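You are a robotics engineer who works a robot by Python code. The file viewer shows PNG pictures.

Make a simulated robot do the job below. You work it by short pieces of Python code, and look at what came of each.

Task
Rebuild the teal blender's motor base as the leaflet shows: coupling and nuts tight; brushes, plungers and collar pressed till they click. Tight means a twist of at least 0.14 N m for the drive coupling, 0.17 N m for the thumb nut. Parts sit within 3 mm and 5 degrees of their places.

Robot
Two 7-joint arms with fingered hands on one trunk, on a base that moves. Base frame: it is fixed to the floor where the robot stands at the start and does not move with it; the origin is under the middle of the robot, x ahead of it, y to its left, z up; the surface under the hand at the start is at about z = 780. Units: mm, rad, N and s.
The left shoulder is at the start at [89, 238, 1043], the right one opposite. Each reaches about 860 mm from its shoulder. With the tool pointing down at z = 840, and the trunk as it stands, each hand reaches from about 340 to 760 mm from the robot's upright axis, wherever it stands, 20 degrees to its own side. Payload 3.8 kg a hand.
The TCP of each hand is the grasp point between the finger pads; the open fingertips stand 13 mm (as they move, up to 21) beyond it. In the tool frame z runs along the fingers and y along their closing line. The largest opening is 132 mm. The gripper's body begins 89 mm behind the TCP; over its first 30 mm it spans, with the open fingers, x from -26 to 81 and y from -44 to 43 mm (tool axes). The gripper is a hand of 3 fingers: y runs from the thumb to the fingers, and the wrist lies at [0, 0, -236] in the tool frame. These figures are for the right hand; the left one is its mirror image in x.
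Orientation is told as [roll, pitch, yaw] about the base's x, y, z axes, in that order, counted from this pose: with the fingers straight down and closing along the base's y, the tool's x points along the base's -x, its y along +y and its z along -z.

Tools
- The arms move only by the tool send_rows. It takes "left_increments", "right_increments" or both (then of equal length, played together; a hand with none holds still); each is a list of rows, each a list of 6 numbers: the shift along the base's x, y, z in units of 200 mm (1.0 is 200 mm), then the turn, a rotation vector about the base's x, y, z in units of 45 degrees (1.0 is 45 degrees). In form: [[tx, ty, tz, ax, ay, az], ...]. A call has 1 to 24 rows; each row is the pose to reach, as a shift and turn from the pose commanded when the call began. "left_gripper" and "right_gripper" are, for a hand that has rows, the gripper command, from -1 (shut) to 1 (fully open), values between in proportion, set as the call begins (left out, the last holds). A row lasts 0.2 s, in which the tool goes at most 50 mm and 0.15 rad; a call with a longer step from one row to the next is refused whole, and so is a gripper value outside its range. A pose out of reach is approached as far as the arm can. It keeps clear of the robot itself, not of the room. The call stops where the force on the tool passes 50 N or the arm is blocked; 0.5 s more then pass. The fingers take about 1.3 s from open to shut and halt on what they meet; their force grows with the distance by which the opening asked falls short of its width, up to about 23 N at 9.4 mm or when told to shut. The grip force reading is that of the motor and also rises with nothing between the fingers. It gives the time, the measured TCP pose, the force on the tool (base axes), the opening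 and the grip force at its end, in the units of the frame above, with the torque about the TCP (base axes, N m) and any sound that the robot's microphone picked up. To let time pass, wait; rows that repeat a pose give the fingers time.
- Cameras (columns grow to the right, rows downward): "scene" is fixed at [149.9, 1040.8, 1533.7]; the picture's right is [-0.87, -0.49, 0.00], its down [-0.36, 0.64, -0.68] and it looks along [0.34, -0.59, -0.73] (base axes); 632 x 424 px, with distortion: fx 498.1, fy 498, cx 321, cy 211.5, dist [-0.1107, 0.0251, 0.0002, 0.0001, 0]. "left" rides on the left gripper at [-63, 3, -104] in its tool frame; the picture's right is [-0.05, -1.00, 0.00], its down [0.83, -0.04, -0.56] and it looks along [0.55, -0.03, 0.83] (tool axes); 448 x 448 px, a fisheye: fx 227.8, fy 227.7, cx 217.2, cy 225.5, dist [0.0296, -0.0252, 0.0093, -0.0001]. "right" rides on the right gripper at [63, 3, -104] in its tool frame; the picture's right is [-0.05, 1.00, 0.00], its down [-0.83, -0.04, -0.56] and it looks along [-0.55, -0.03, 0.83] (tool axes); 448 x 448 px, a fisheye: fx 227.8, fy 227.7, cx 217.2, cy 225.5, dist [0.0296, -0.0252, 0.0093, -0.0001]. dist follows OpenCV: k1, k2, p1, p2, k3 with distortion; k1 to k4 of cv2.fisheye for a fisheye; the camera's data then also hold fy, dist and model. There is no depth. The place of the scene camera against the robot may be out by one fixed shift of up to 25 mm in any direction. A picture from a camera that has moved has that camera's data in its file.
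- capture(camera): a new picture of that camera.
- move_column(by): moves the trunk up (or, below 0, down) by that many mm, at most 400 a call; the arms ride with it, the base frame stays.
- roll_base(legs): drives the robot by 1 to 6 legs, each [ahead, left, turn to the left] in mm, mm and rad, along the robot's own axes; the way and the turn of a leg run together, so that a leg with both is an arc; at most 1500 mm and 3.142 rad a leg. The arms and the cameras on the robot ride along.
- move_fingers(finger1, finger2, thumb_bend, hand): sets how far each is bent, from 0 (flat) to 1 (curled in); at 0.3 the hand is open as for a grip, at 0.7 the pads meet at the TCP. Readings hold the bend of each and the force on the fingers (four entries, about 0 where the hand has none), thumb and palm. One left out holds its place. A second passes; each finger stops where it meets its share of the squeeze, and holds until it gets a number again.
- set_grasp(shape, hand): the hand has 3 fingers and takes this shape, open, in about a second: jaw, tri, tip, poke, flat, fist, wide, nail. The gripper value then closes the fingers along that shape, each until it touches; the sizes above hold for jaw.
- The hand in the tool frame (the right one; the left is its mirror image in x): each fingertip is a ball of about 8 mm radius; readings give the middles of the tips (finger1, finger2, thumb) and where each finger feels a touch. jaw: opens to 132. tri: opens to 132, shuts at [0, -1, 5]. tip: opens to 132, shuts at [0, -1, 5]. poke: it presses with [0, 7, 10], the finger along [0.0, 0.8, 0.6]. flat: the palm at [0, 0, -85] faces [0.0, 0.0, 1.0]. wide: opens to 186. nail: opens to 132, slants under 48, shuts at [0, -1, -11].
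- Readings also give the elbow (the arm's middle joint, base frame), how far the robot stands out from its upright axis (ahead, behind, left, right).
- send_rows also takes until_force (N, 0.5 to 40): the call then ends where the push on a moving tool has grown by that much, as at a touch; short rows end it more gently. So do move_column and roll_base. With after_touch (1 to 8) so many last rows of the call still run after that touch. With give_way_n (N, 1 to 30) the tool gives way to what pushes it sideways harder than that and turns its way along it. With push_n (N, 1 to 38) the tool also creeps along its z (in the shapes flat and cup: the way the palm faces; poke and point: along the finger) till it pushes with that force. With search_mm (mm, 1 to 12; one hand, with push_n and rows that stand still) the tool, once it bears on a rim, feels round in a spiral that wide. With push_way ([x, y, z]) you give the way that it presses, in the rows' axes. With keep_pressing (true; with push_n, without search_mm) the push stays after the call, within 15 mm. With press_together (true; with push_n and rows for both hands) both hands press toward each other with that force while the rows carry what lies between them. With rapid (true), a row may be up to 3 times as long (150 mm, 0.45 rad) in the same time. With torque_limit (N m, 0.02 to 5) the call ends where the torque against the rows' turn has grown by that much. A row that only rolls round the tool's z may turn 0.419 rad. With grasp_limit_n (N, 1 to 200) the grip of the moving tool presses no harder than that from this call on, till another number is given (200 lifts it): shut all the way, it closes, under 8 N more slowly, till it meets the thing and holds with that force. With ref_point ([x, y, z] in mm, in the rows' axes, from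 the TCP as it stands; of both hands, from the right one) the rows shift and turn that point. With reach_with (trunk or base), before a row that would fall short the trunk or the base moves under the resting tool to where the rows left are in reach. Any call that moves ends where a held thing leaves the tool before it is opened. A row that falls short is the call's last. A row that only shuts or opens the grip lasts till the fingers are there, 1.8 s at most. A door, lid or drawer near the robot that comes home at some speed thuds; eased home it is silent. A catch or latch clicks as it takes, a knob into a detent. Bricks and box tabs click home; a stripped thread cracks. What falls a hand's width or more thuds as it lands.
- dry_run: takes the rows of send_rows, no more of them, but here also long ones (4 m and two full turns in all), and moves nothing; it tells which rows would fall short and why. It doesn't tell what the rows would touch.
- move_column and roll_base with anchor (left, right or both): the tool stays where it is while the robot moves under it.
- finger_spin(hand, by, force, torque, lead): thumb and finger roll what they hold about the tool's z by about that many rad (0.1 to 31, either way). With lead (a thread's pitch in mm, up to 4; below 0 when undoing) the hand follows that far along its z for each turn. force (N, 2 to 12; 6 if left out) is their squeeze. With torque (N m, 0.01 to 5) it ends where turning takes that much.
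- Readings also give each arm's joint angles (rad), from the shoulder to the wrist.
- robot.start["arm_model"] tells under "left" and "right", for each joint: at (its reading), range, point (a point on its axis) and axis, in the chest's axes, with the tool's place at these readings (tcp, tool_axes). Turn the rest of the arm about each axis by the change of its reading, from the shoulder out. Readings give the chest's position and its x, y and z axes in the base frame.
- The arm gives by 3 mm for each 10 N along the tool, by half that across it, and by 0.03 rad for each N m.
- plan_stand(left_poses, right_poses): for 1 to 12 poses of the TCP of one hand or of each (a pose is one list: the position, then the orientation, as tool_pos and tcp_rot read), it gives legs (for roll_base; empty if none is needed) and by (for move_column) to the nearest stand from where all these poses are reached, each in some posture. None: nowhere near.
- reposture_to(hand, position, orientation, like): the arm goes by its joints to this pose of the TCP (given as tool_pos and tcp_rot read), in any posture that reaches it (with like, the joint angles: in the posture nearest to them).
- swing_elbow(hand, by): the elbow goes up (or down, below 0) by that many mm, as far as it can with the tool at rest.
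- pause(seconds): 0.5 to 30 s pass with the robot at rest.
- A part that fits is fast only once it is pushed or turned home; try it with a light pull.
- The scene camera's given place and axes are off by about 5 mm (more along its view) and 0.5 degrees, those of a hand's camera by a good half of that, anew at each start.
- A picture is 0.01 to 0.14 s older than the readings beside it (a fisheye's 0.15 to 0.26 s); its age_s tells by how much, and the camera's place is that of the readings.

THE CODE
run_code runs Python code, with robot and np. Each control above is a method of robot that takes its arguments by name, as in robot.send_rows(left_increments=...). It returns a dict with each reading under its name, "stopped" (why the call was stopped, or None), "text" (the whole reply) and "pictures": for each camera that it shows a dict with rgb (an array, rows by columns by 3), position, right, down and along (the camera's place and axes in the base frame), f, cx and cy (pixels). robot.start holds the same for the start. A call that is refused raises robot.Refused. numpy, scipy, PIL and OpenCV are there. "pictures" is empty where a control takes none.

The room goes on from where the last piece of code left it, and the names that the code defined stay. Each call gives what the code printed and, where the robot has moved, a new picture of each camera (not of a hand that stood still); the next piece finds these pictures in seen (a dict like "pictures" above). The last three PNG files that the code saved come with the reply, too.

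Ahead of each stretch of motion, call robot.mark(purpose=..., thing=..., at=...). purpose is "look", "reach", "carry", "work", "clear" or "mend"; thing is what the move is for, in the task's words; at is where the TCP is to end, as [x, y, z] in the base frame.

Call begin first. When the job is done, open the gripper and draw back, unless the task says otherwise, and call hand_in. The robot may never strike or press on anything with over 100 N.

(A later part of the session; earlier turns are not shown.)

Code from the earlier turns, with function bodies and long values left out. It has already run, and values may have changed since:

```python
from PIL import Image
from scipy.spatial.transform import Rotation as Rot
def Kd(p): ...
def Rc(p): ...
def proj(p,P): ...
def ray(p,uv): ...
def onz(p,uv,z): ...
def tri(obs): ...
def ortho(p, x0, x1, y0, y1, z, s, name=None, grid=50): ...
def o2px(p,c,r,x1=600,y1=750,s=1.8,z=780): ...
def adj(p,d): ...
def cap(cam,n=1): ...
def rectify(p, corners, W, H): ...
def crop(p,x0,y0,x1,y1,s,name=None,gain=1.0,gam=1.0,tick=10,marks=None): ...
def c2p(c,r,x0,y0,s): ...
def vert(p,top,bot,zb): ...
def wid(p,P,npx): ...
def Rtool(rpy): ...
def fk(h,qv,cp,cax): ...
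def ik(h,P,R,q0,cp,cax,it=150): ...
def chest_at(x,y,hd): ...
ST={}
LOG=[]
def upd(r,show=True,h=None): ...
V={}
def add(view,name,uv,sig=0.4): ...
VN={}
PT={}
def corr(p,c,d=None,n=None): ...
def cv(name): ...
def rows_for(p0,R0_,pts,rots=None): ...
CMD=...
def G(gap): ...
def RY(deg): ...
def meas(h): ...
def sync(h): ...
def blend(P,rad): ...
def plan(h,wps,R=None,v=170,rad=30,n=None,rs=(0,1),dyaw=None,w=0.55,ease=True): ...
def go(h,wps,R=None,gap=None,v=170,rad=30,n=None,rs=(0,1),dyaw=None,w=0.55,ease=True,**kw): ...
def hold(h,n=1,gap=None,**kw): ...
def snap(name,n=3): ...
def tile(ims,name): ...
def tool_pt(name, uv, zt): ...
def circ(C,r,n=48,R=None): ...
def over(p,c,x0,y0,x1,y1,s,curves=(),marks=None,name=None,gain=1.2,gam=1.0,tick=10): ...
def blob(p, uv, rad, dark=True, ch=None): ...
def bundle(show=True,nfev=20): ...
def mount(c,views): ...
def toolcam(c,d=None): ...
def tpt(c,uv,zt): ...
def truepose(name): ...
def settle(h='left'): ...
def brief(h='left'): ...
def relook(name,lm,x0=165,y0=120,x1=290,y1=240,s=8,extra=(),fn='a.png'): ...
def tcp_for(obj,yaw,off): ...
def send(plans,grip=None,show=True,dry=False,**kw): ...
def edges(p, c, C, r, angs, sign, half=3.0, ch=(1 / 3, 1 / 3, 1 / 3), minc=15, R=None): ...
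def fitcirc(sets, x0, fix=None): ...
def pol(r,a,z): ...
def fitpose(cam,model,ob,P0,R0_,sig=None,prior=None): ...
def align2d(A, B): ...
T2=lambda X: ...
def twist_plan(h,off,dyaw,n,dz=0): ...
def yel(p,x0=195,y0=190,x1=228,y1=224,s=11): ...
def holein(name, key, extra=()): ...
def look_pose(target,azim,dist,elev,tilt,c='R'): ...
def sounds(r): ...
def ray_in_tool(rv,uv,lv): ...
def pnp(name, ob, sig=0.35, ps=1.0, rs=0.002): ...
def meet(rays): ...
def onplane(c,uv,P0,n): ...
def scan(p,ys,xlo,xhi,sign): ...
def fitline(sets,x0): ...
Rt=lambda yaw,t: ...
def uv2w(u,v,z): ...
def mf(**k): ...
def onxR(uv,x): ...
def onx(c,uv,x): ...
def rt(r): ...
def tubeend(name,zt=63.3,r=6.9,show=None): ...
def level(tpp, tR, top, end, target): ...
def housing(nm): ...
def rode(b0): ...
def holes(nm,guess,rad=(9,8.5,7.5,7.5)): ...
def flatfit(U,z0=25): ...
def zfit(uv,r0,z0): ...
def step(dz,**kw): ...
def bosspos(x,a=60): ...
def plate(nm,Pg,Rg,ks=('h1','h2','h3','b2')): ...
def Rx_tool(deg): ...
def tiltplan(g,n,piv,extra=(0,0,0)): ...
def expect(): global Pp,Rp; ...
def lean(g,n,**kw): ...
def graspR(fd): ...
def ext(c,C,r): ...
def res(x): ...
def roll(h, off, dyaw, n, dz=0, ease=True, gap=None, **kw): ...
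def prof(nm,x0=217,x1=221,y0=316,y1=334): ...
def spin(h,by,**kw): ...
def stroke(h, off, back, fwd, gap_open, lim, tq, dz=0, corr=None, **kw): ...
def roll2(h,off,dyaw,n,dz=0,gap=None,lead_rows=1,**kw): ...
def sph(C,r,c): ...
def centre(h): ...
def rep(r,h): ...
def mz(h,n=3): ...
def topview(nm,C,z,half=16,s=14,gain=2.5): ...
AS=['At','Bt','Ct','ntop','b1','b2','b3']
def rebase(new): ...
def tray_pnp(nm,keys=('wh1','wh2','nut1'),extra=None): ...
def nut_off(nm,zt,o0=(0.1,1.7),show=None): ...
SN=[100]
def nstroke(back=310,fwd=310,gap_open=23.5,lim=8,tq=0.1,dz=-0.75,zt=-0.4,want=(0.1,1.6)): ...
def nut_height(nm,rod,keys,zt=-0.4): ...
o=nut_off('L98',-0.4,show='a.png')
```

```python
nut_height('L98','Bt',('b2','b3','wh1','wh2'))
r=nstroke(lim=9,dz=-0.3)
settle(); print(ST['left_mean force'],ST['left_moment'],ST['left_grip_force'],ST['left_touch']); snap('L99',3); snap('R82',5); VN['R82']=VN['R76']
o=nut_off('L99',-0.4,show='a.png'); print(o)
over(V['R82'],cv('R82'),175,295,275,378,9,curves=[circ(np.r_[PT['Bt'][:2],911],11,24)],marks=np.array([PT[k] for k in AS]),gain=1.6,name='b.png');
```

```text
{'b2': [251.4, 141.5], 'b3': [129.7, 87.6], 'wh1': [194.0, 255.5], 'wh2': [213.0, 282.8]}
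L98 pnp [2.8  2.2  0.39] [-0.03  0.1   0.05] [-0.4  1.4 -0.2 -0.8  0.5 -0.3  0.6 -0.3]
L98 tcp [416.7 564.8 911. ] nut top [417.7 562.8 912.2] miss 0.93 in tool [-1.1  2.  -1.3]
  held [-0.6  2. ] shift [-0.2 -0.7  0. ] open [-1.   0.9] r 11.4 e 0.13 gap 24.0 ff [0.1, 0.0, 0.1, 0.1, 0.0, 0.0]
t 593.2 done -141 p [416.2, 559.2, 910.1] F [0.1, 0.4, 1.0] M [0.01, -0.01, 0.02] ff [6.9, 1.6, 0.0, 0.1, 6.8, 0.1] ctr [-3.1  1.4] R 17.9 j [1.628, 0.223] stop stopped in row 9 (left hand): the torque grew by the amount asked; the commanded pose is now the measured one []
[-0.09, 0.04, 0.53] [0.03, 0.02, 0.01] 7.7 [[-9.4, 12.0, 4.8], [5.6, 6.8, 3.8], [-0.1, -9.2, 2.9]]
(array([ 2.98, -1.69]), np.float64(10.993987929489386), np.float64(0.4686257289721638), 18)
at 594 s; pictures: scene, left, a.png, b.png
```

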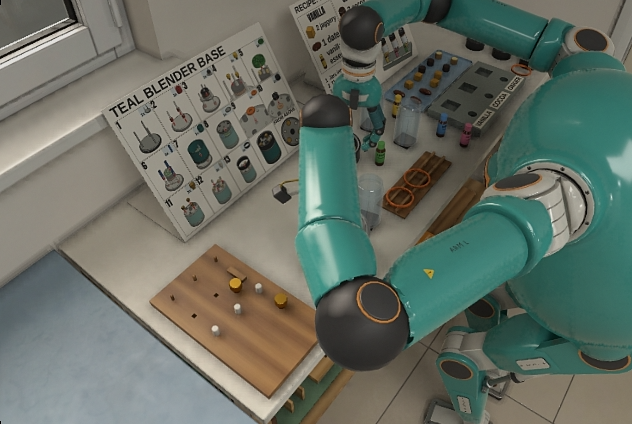

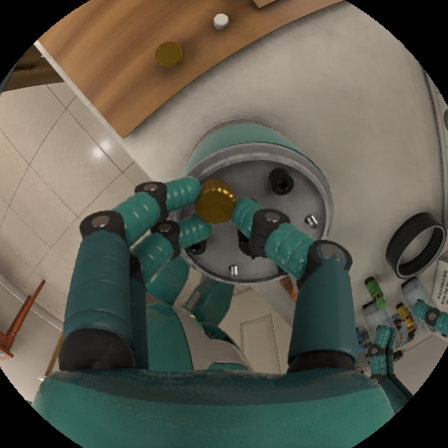

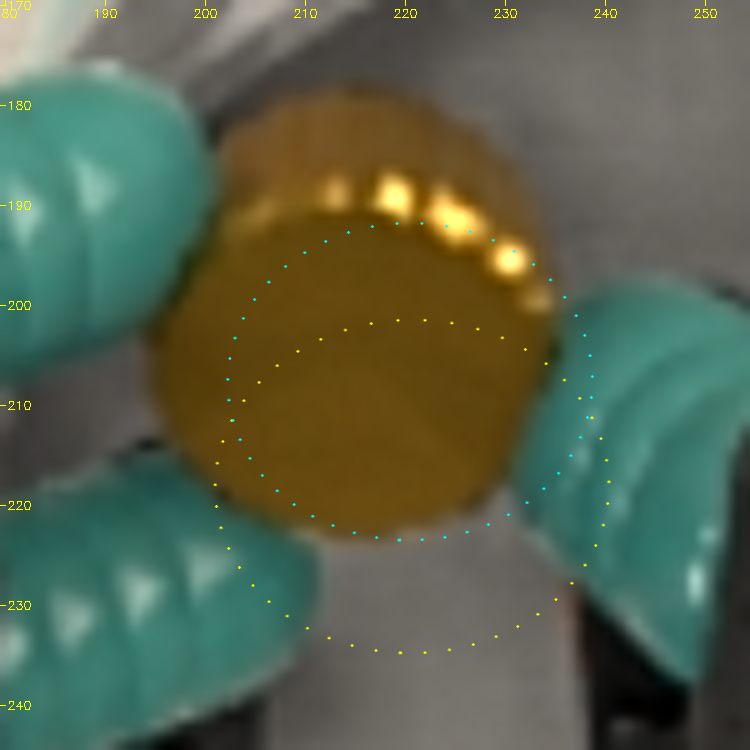

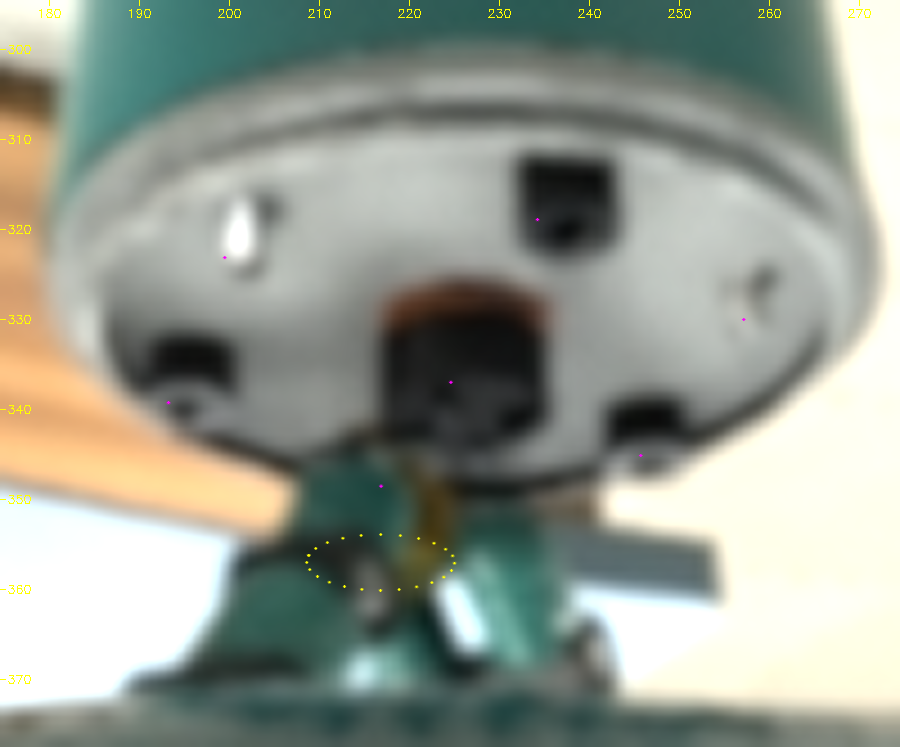

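```python
def regrip(lim=14,want=(0.1,1.6),zt=-0.4,dz=0.0):
    h='left'; SN[0]+=1; nm=f'L{SN[0]}'; snap(nm,2); o,rr,e,n_=nut_off(nm,zt,o0=centre(h)[0]+[-0.3,0.3]); print('held',o.round(1),rr,e,n_)
    Ra=CMD[h][1]; F=np.array(ST['left_wrist_force']); of=o+(Ra.T@F)[:2]*0.15; d=Ra@np.r_[of-np.array(want),0]; d[2]=dz; p0=CMD[h][0].copy()
    if e>0.45 or np.linalg.norm(d)>6: print('doubtful',d); return None
    r=send({h:(np.array([p0+d*0.4,p0+d]),np.zeros((2,3)))},{h:G(24)},show=False)
    r=hold(h,2,gap=0,grasp_limit_n=lim,show=False); rep(r,h); print(r['left_fingertips'],r.get('left_touch'),r['left_grip_force'])
    SN[0]+=1; nm=f'L{SN[0]}'; snap(nm,2); o,rr,e,n_=nut_off(nm,zt,o0=want,show='a.png'); print('now',o.round(1),rr,e,n_); return o
o=regrip(); print(mz('left',1))
```

```text
held [-5.  2.] 10.973124864170247 0.09571910393468652 44
t 595.7 done 0 p [420.2, 563.7, 910.4] F [0.9, -1.4, 0.0] M [-0.01, 0.0, -0.02] ff [2.8, 2.7, 0.0, 0.1, 7.7, 0.1] ctr [0.9 2.1] R 18.3 j [1.627, 0.204] stop None []
[[-12.0, 15.0, 4.7], [12.2, 16.5, 5.1], [-0.1, -16.1, 3.3]] [[-6.8, 10.1, 5.3], [6.7, 11.1, 4.4], [0.0, -9.0, 3.9]] 10.0
now [0.1 2.4] 11.009544386184427 0.13021243247384096 44
[0.01]
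at 596 s; pictures: scene, left, a.png
```

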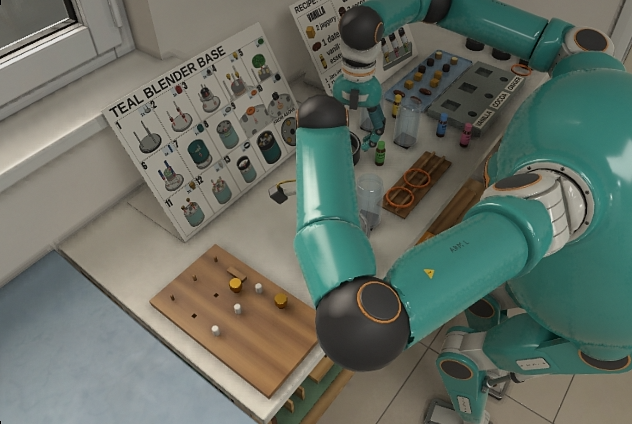

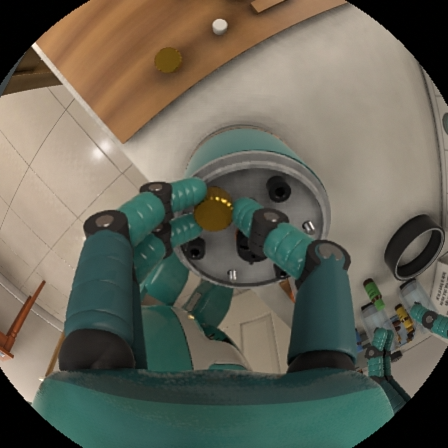

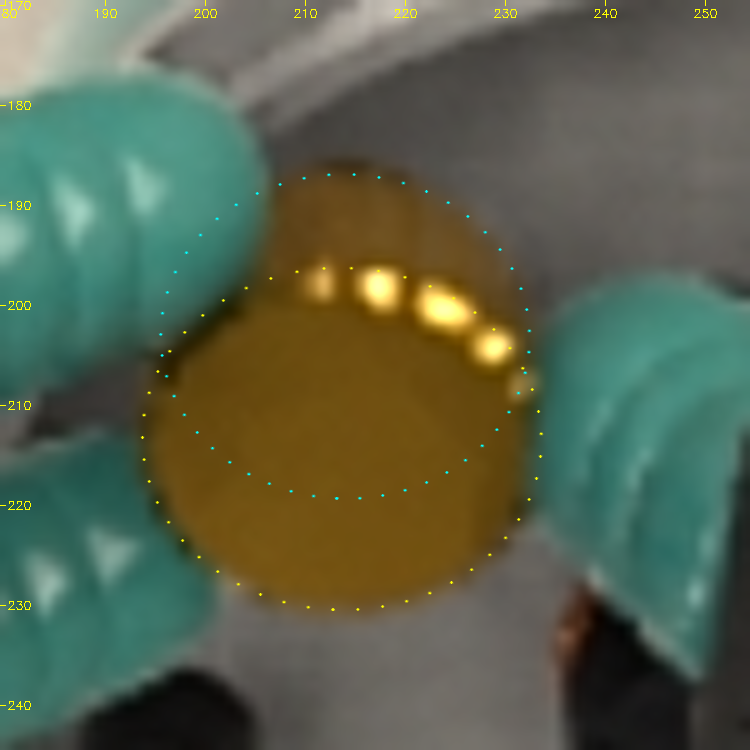

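```python
print(ST['left_grip_force'],ST['left_finger forces'],ST['left_fingertips'])
r=roll2('left',o,-15,8,push_n=5,torque_limit=0.3); rep(r,'left'); print(r['left_grip_force'],r['left_touch'])
print(mz('left',2),ST['left_mean force'],ST['left_fingertips'],ST['left_finger forces'],ST['left_moment'])
snap('L140',3); snap('R83',5); VN['R83']=VN['R76']
Image.fromarray(np.hstack([crop(V[f'L{SN[0]}'],180,170,255,245,8,gain=1.4),crop(V['L140'],180,170,255,245,8,gain=1.4)])).save('a.png')
Image.fromarray(np.hstack([crop(V[n],175,295,275,378,7,gain=1.6) for n in ['R82','R83']])).save('b.png')
```

```text
11.8 [4.7, 4.1, 0.1, 0.0, 11.2, 0.0] [[-11.5, 14.0, 5.3], [12.2, 16.5, 5.1], [-0.1, -16.1, 3.3]]
t 598.8 done -15 p [419.9, 563.5, 909.0] F [0.2, 0.3, 3.6] M [0.02, 0.0, 0.16] ff [6.2, 10.2, 0.0, 0.1, 13.5, 0.1] ctr [0.4 1.7] R 17.1 j [1.632, -0.049] stop None []
13.9 [[-7.8, 9.7, 5.3], [8.8, 9.3, 4.1], [-0.4, -9.2, 3.7]]
[0.2, 0.16] [-0.14, -0.5, 4.53] [[-11.5, 14.0, 5.3], [11.9, 14.3, 3.6], [-0.7, -15.3, 3.8]] [6.2, 10.2, 0.0, 0.0, 13.5, 0.0] [0.01, 0.05, 0.16]
at 600 s; pictures: scene, left, a.png, b.png
```

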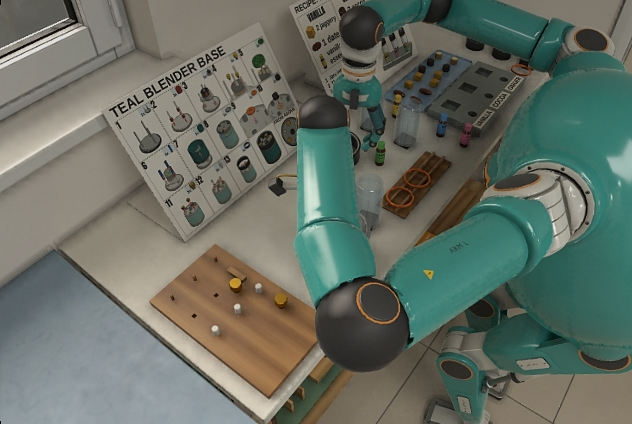

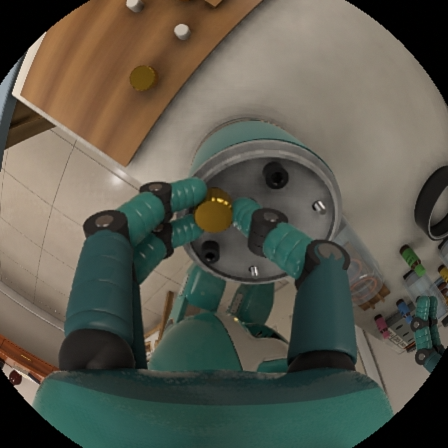

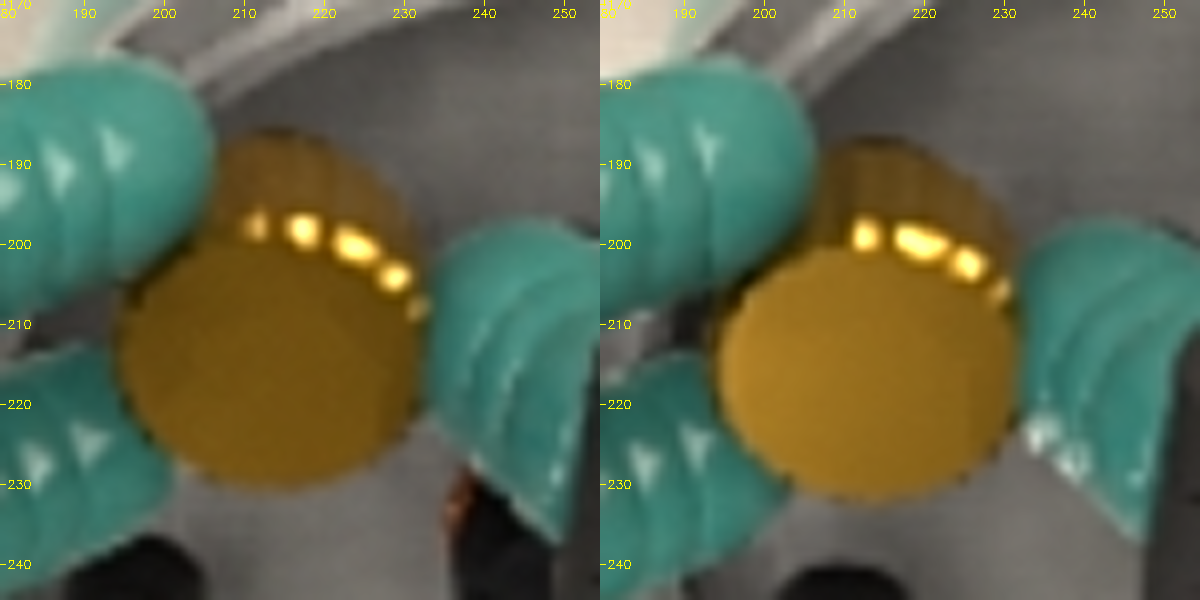

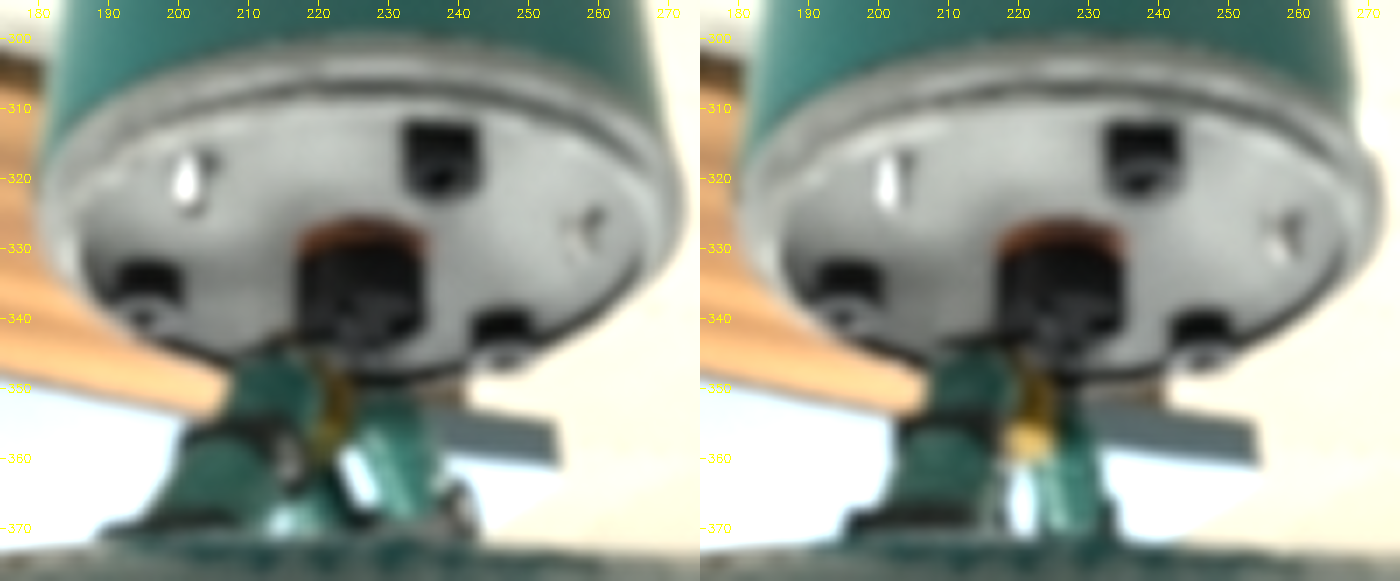

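```python
o=nut_off('L140',-1.5)[0]; print(o)
r=roll2('left',o,-12,7,gap=0,lead_rows=2,grasp_limit_n=19,push_n=5,torque_limit=0.15); rep(r,'left'); print(r['left_grip_force'],r['left_touch'])
print(mz('left',2),ST['left_mean force'],ST['left_fingertips'],ST['left_finger forces'],ST['left_moment'])
snap('L141',3); snap('R84',5); VN['R84']=VN['R76']
Image.fromarray(np.hstack([crop(V['L140'],180,170,255,245,8,gain=1.4),crop(V['L141'],180,170,255,245,8,gain=1.4)])).save('a.png')
Image.fromarray(np.hstack([crop(V[n],175,295,275,378,7,gain=1.6) for n in ['R83','R84']])).save('b.png')
```

```text
[0.41 2.53]
t 602.0 done -12 p [419.5, 563.3, 908.7] F [1.7, -1.8, 5.8] M [0.02, 0.03, 0.18] ff [7.8, 13.4, 0.0, 0.0, 18.8, 0.0] ctr [0.4 1.7] R 17.1 j [1.632, -0.258] stop None []
18.7 [[-6.8, 11.5, 5.5], [9.0, 9.9, 4.2], [-0.6, -10.0, 3.5]]
[0.19, 0.19] [1.59, -2.5, 6.14] [[-11.5, 14.0, 5.3], [11.9, 14.3, 3.6], [-0.7, -15.3, 3.8]] [7.8, 13.6, 0.1, 0.1, 18.9, 0.1] [-0.01, 0.02, 0.19]
at 603 s; pictures: scene, left, a.png, b.png
```

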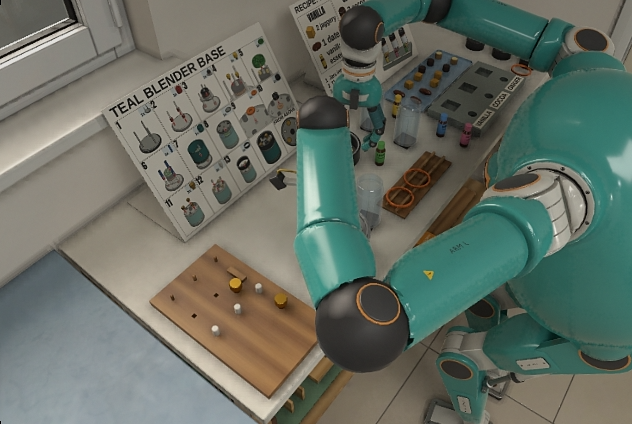

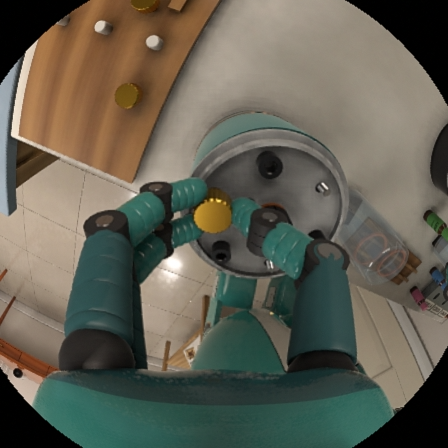

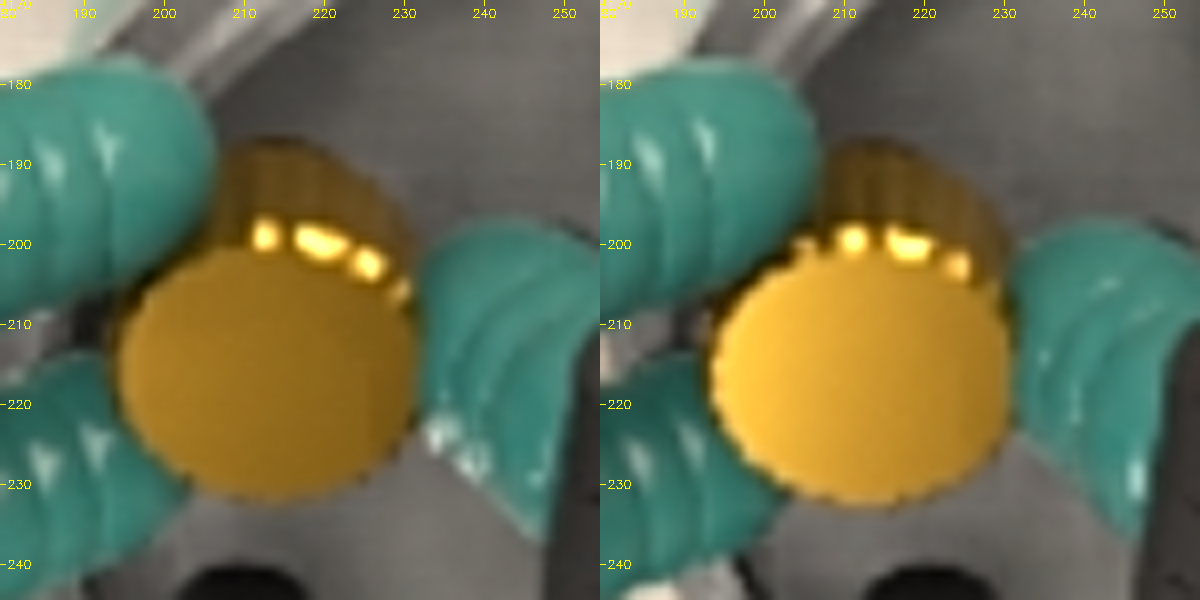

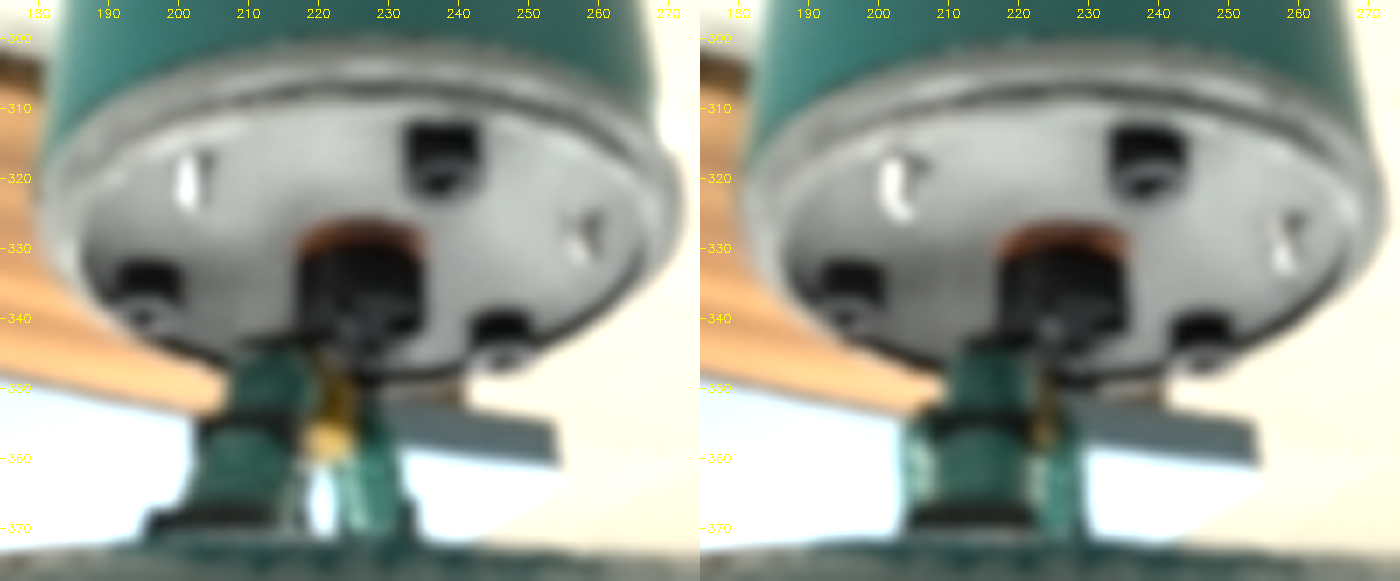

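```python
o=nut_off('L141',-1.8)[0]; print(o)
r=roll2('left',o,-14,7,gap=0,lead_rows=1,grasp_limit_n=200,push_n=5,torque_limit=0.11); rep(r,'left'); print(r['left_grip_force'],r['left_touch'])
print(mz('left',2),ST['left_mean force'],ST['left_fingertips'],ST['left_finger forces'],ST['left_moment'])
snap('L142',3); snap('R85',5); VN['R85']=VN['R76']
Image.fromarray(np.hstack([crop(V['L141'],180,170,255,245,8,gain=1.2),crop(V['L142'],180,170,255,245,8,gain=1.2)])).save('a.png')
Image.fromarray(np.hstack([crop(V[n],175,295,275,378,7,gain=1.6) for n in ['R84','R85']])).save('b.png')
```

```text
[0.74 2.87]
t 605.0 done -14 p [418.0, 562.3, 909.0] F [2.5, -2.2, 6.1] M [0.01, 0.04, 0.23] ff [9.5, 17.2, 0.0, 0.1, 23.2, 0.1] ctr [0.2 2.5] R 16.4 j [1.641, -0.487] stop None []
22.8 [[-6.9, 10.7, 4.7], [9.2, 9.5, 4.0], [0.5, -9.0, 3.6]]
[0.29, 0.27] [2.81, -2.32, 5.75] [[-11.5, 14.0, 5.3], [11.6, 14.3, 3.8], [0.7, -13.9, 3.6]] [9.7, 17.1, 0.1, 0.0, 23.2, 0.0] [0.01, 0.03, 0.27]
at 606 s; pictures: scene, left, a.png, b.png
```

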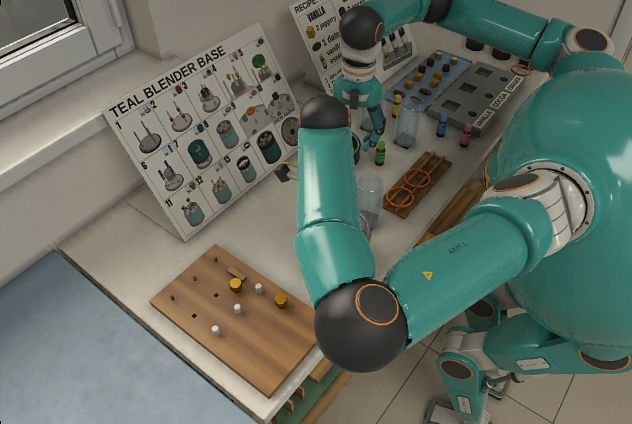

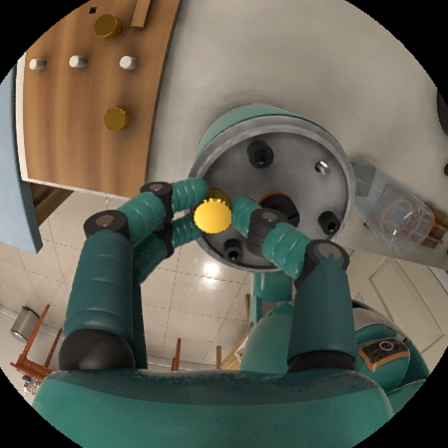

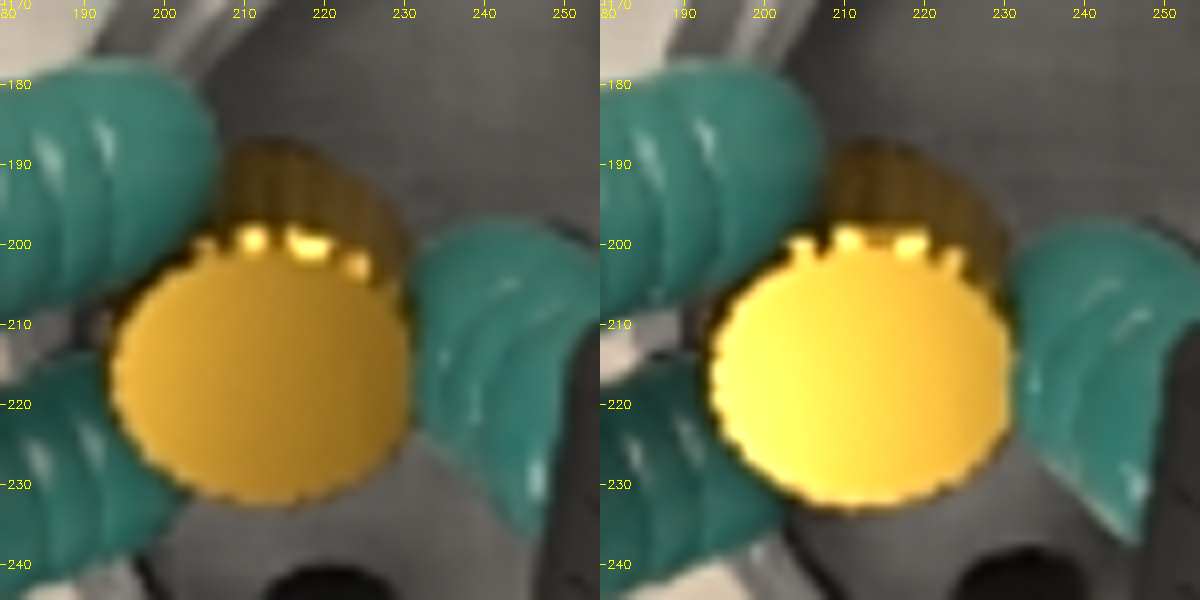

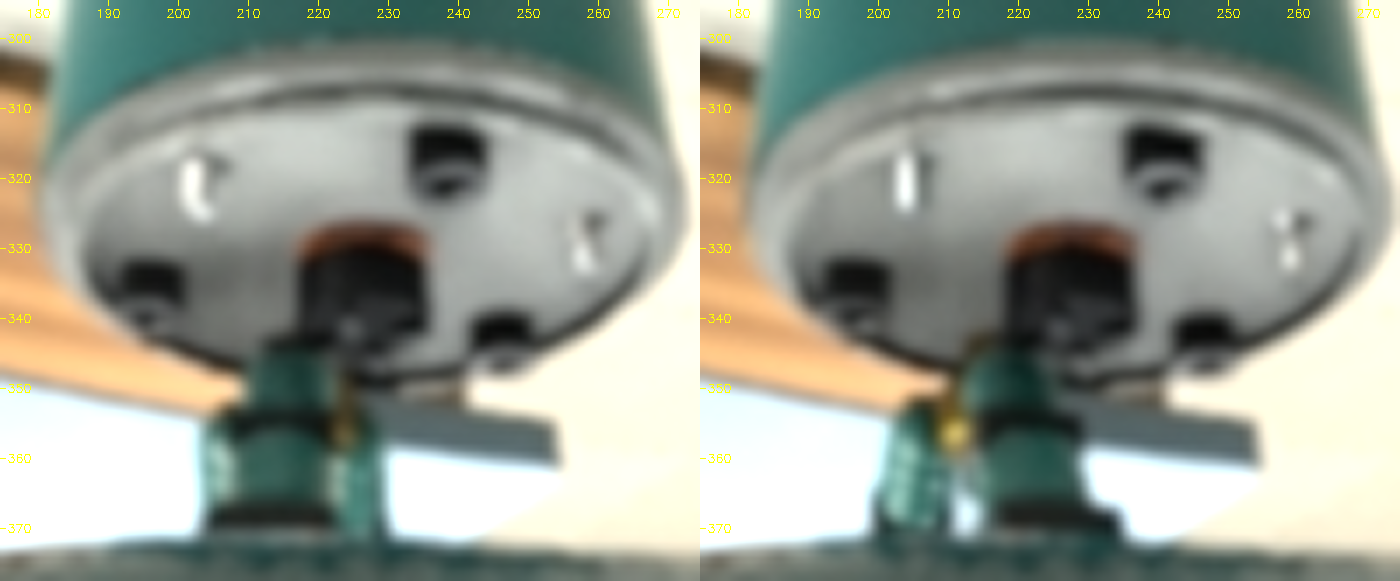

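```python
robot.mark(purpose='clear',thing='thumb nut',at=[418,563,940])
p0=CMD['left'][0].copy(); print(p0,truepose('L142')[0])
tgt=np.r_[tcp_for(PT['nut2'],90,(0.1,1.8)),837.3]; OFFL=np.array([2.0,2.9,-2.6])
P,RV=plan('left',[[p0[0],p0[1],944],[tgt[0]-2,tgt[1]-10,944],tgt-OFFL],RY(90),n=20,rad=25,rs=(0.15,0.9))
P=np.r_[[p0+[0,0,0.7],p0+[0,0,1.4]],P]; RV=np.r_[np.zeros((2,3)),RV]
r=send({'left':(P[:5],RV[:5])},{'left':G(25)},show=False); print(sounds(r),r['left_finger forces'],r['left_wrist_force'],P[4],np.degrees(RV[4]))
robot.mark(purpose='reach',thing='thumb nut',at=tgt.tolist())
p1=CMD['left'][0].copy()
r=go('left',[[p1[0],p1[1],944],[tgt[0]-2,tgt[1]-10,944],tgt-OFFL],RY(90),gap=40,n=19,rad=25,rs=(0.1,0.9),show=False); brief('left')
settle(); snap('L143',3); o=nut_off('L143',20.0,show='a.png'); print(o)
tp,tR=tray_pnp('L143',('wh1','wh2','wh3','nut1')); print(tp,tR.T@(PT['nut2']-tp))
snap('R86',5); crop(V['R86'],175,295,275,378,9,gain=1.6,name='b.png');
```

```text
[417.01 559.99 909.  ] [417.65 562.   908.61]
[] [0.0, 0.0, 0.0, 0.0, 0.0, 0.1] [-0.3, -0.5, 0.0] [417.08 560.15 922.73] [ 0. -0.  0.]
  left [451.9, 657.8, 837.6] cmd [450.99 655.93 839.9 ] F [0.3, -0.4, 0.1] gap 38.9 ff [0.0, 0.1, 0.0, 0.0, 0.1, 0.0] stop None t 613.1
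(array([-0.38,  0.06]), np.float64(11.02573831871877), np.float64(0.18987573004653768), 44)
{'wh1': [293.5, 204.5], 'wh2': [320.7, 129.3], 'wh3': [343.8, 47.0], 'nut1': [350.5, 190.0]}
L143 pnp [-0.53 -0.31 -0.76] [ 0.    0.01 -0.03] [ 0.1  0.6  0.2 -0.7  0.2  0.2 -0.7 -0.1]
[450.77 658.28 837.5 ] [-0.73 -0.47 20.26]
at 614 s; pictures: scene, left, a.png, b.png
```

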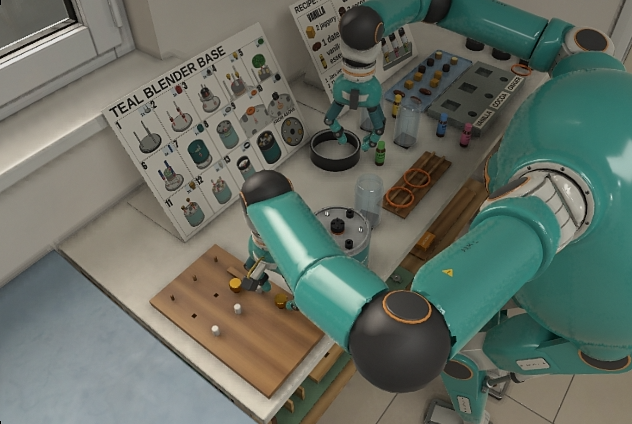

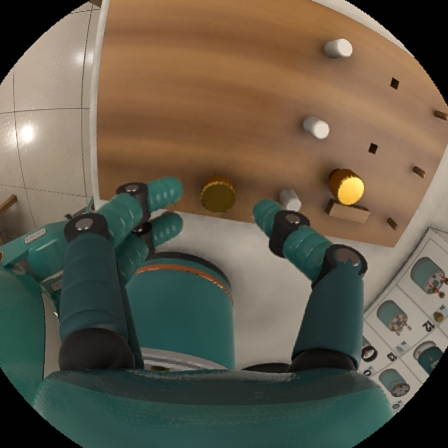

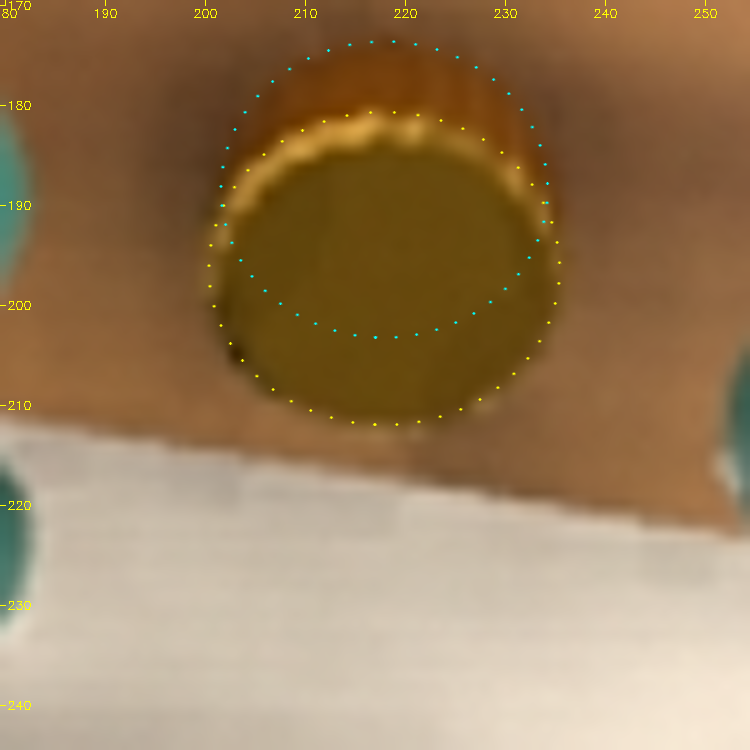

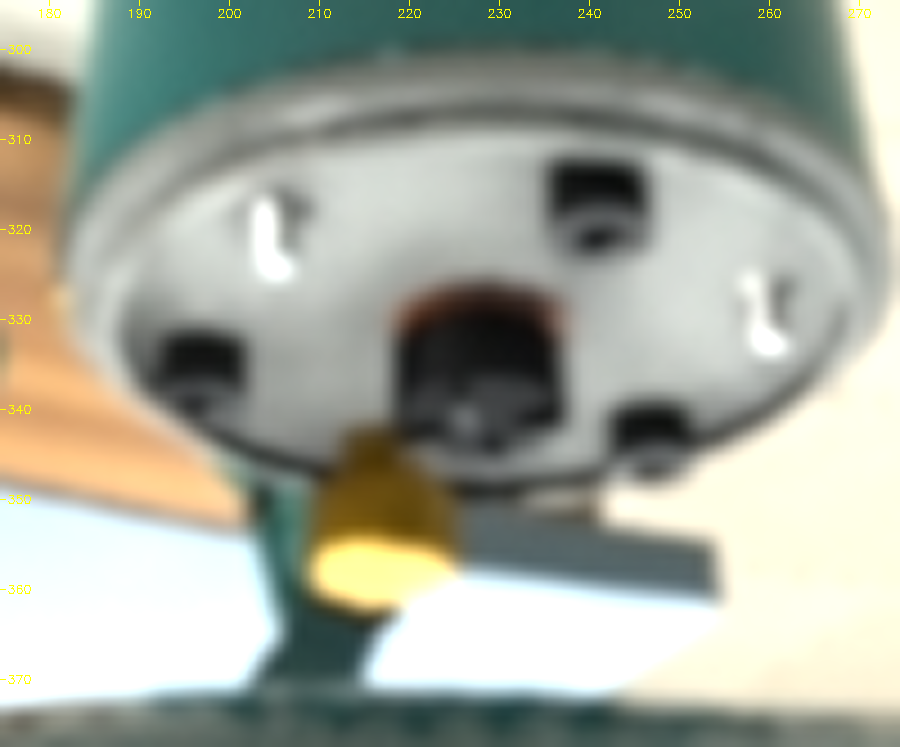

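```python
VN['R86']=VN['R76']; cr=cv('R86')
dC=onz(cr,np.array([[259.9,332.6]]),897.7)[0]-onz(cr,np.array([[257.3,330.4]]),897.7)[0]; dA=onz(cr,np.array([[205.0,324.0]]),897.6)[0]-onz(cr,np.array([[199.8,323.3]]),897.6)[0]
rebase({'Ct':PT['Ct']+dC,'At':PT['At']+dA,'Bt':PT['Bt']+[-0.3,0.3,0]}); print({k:PT[k].round(1) for k in AS})
d=CMD['left'][1]@np.r_[o[0]-np.array([0.1,1.7]),0]+[0,0,-20.7]
r=go('left',[CMD['left'][0]+d],n=4,show=False)
r=hold('left',2,gap=0,grasp_limit_n=9,show=False); rep(r,'left'); print(r['left_fingertips'])
snap('L144',2); o=nut_off('L144',-0.4); print(o)
if r['left_finger_gap']>12 and o[2]<0.4:
    p0=CMD['left'][0].copy(); OFFL=np.array([0.3,2.4,-2.2]); tgt=np.r_[tcp_for(PT['Ct'],90,(0.1,1.7)),945]
    robot.mark(purpose='carry',thing='thumb nut',at=tgt.tolist())
    r=go('left',[[p0[0],p0[1],925],[425,600,955],tgt-OFFL],RY(90),v=130,rad=35,show=False); rep(r,'left')
    settle(); snap('L145',4); snap('R87',4); VN['R87']=VN['R76']; p=V['L145']; cl=cv('L145')
    over(p,cl,150,50,350,260,5,marks=np.array([PT[k] for k in AS]),name='a.png',gain=1.3)
    crop(V['R87'],175,295,285,378,8,gain=1.6,name='b.png')
```

```text
base turned -10.3 centre [413.97 524.36 900.15]
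{'At': array([448.2, 501.3, 897.6]), 'Bt': array([416.3, 564.9, 897.7]), 'Ct': array([377.4, 506. , 897.7]), 'ntop': array([414. , 524.4, 900.2]), 'b1': array([451.1, 542.3, 898.4]), 'b2': array([380.3, 547. , 898.4]), 'b3': array([411.6, 483.6, 898.4])}
t 616.3 done 0 p [452.6, 658.6, 816.4] F [0.1, -0.7, 0.6] M [-0.01, -0.01, 0.0] ff [2.4, 3.4, 0.1, 0.0, 5.9, 0.1] ctr [-0.1  1.9] R 17.9 j [1.295, 0.63] stop None []
[[-11.5, 15.6, 5.0], [11.5, 15.5, 4.9], [0.0, -16.0, 3.6]]
(array([1.46, 2.65]), np.float64(11.11375134664359), np.float64(0.3337060061450092), 44)
t 619.5 done 0 p [378.7, 504.9, 944.3] F [0.0, 0.0, -1.2] M [-0.04, 0.01, -0.01] ff [2.6, 3.2, 0.0, 0.0, 5.5, 0.1] ctr [-0.1  1.9] R 17.9 j [1.749, 1.33] stop None []
at 620 s; pictures: scene, left, a.png, b.png
```

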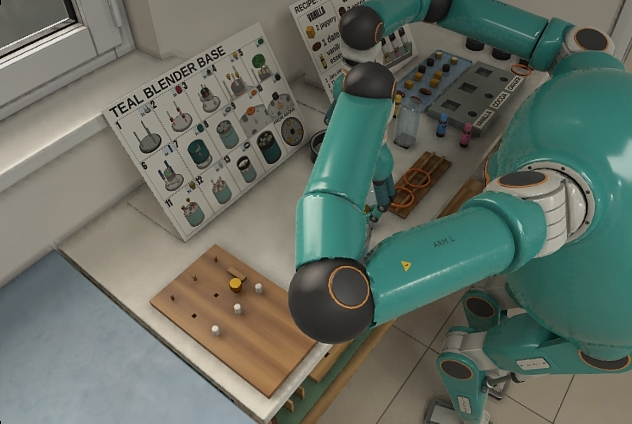

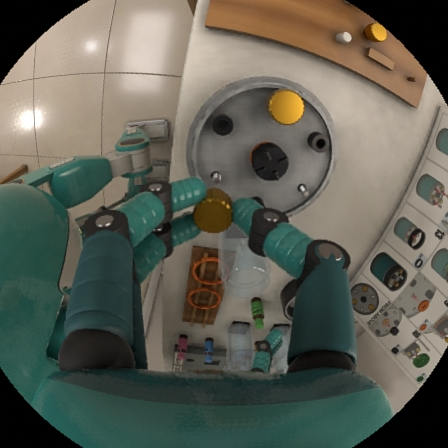

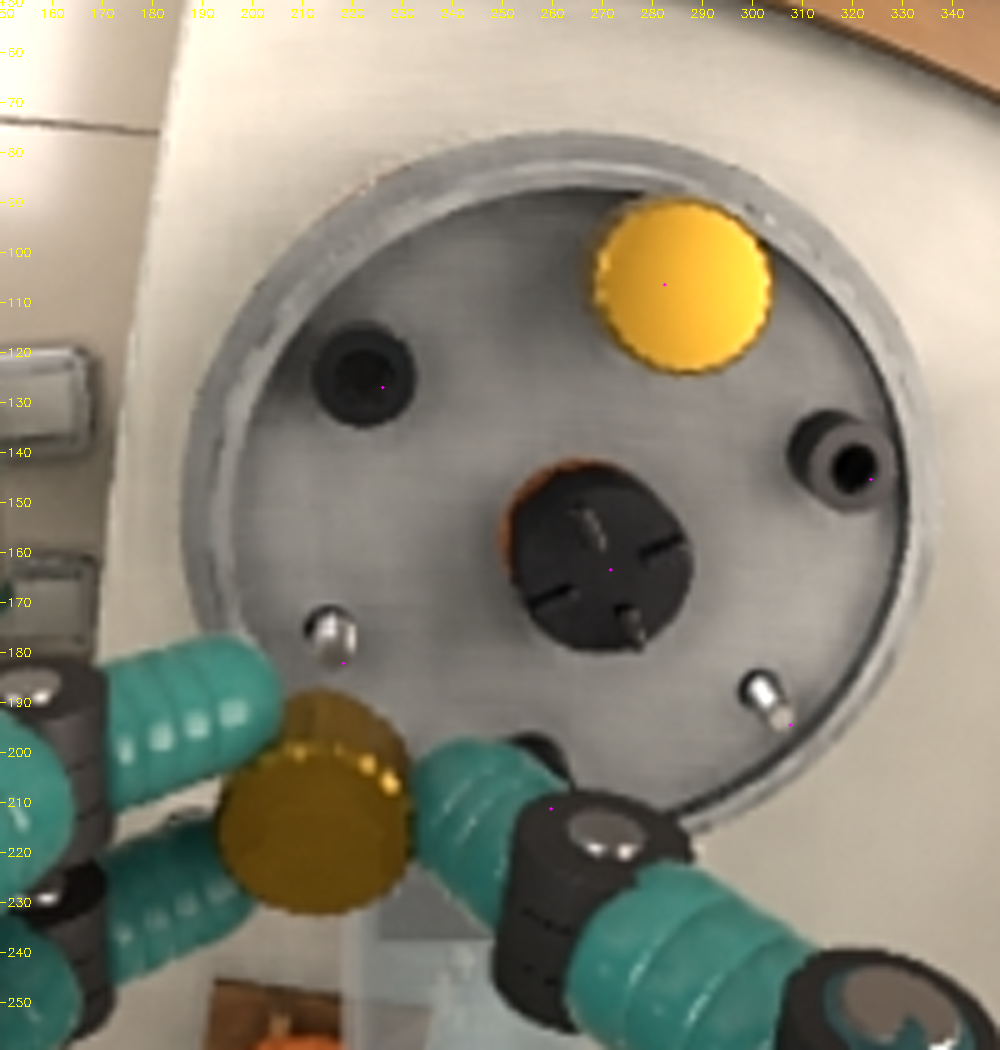

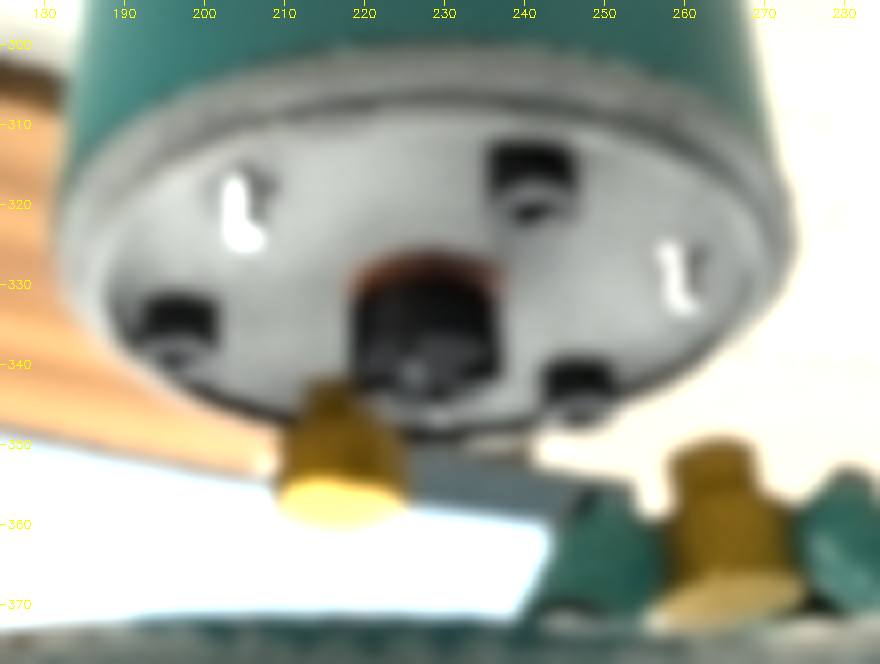

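```python
p=V['L145']
a=crop(p,196,17,216,37,12,tick=5); b=crop(p,184,238,204,258,12,tick=5); 
tp,tR=tray_pnp('L145',('wh1','nut1'),extra={'tc2':[206.3,27.3],'r3':[193.6,246.2]}); cl=cv('L145'); print(tp)
new={'Ct':onz(cl,np.array([[216.0,180.0]]),897.7)[0],'At':onz(cl,np.array([[306.0,193.4]]),897.6)[0]}
nb=onz(cl,blob(p,[286.4,106.6],21,False,ch=(0.5,0.5,-1))[0][None],911)[0]; new['Bt']=np.r_[nb[:2],897.7]; print(new)
rebase(new); print({k:PT[k].round(2) for k in AS})
for kk,uv in [('b1',[320.4,142.6]),('b2',[222.5,125.0])]:
    u=blob(p,uv,6,True)[0]; q=onz(cl,u[None],898.4)[0]; print(kk,q,q-PT[kk]); PT[kk]=q
for zt in(-0.4,-1.5,-2.5): print(zt,nut_off('L145',zt))
PT['nB']=np.r_[PT['Bt'][:2],911]
pnp('R87',{'b1':[196.2,338.8],'b2':[246.9,345.3],'Ct':[259.9,332.4],'At':[205.0,324.0],'nB':[217.0,357.3]},sig=0.6,ps=6); cr=cv('R87')
ZT=-1.5; o=nut_off('L145',ZT)[0]; NB=np.r_[o,ZT+23]; w=tp+tR@NB; print(w,PT['Ct']-w)
c1=over(V['R87'],cr,240,325,285,378,14,curves=[circ(w,6,24),circ(w+[0,0,11],11,24),circ(w+[0,0,23],11,24)],marks=np.array([PT[k] for k in AS]),gain=1.6)
c2=over(p,toolcam('L'),186,168,239,240,742/72,curves=[circ(np.r_[o,ZT],11),circ(np.r_[o,ZT+12],11),circ(NB,6)],gain=1.4)
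Image.fromarray(np.hstack([c1[:740],c2[:740]])).save('a.png'); Image.fromarray(np.hstack([a,b])).save('b.png')
```

```text
{'wh1': [346.5, 36.4], 'nut1': [379.0, 31.6], 'tc2': [206.3, 27.3], 'r3': [193.6, 246.2]}
L145 pnp [ 0.01 -1.56  1.66] [ 0.02  0.03 -0.06] [ 0.6  0.6 -0.6  0.7 -0.8 -2.4  0.4 -0.1]
[377.33 506.07 946.08]
{'Ct': array([375.58, 505.44, 897.7 ]), 'At': array([447.18, 499.86, 897.6 ]), 'Bt': array([415.67, 564.24, 897.7 ])}
base turned -11.05 centre [412.82 523.48 900.15]
{'At': array([446.78, 500.02, 897.58]), 'Bt': array([415.62, 563.95, 897.7 ]), 'Ct': array([376.02, 505.57, 897.67]), 'ntop': array([412.82, 523.48, 900.15]), 'b1': array([450.19, 540.97, 898.4 ]), 'b2': array([379.4 , 546.58, 898.4 ]), 'b3': array([409.94, 482.77, 898.4 ])}
b1 [448.67 541.59 898.4 ] [-1.52  0.62  0.  ]
b2 [377.65 547.24 898.4 ] [-1.75  0.65  0.  ]
-0.4 (array([1.28, 3.01]), np.float64(11.197638441858862), np.float64(0.09257274223812484), 44)
-1.5 (array([0.63, 3.01]), np.float64(11.065458111836762), np.float64(0.08901685691692496), 44)
-2.5 (array([0.01, 3.03]), np.float64(10.963338820478517), np.float64(0.07676301712288502), 44)
R87 pnp [-1.86  3.88  0.25] [ 0.02  0.02 -0.01] [ 0.4  0.3 -0.2  1.5 -0.3 -0.2  0.2 -0.8 -0.2 -0.2]
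[374.2  505.15 924.61] [  1.82   0.43 -26.95]
at 620 s; pictures: a.png, b.png
```

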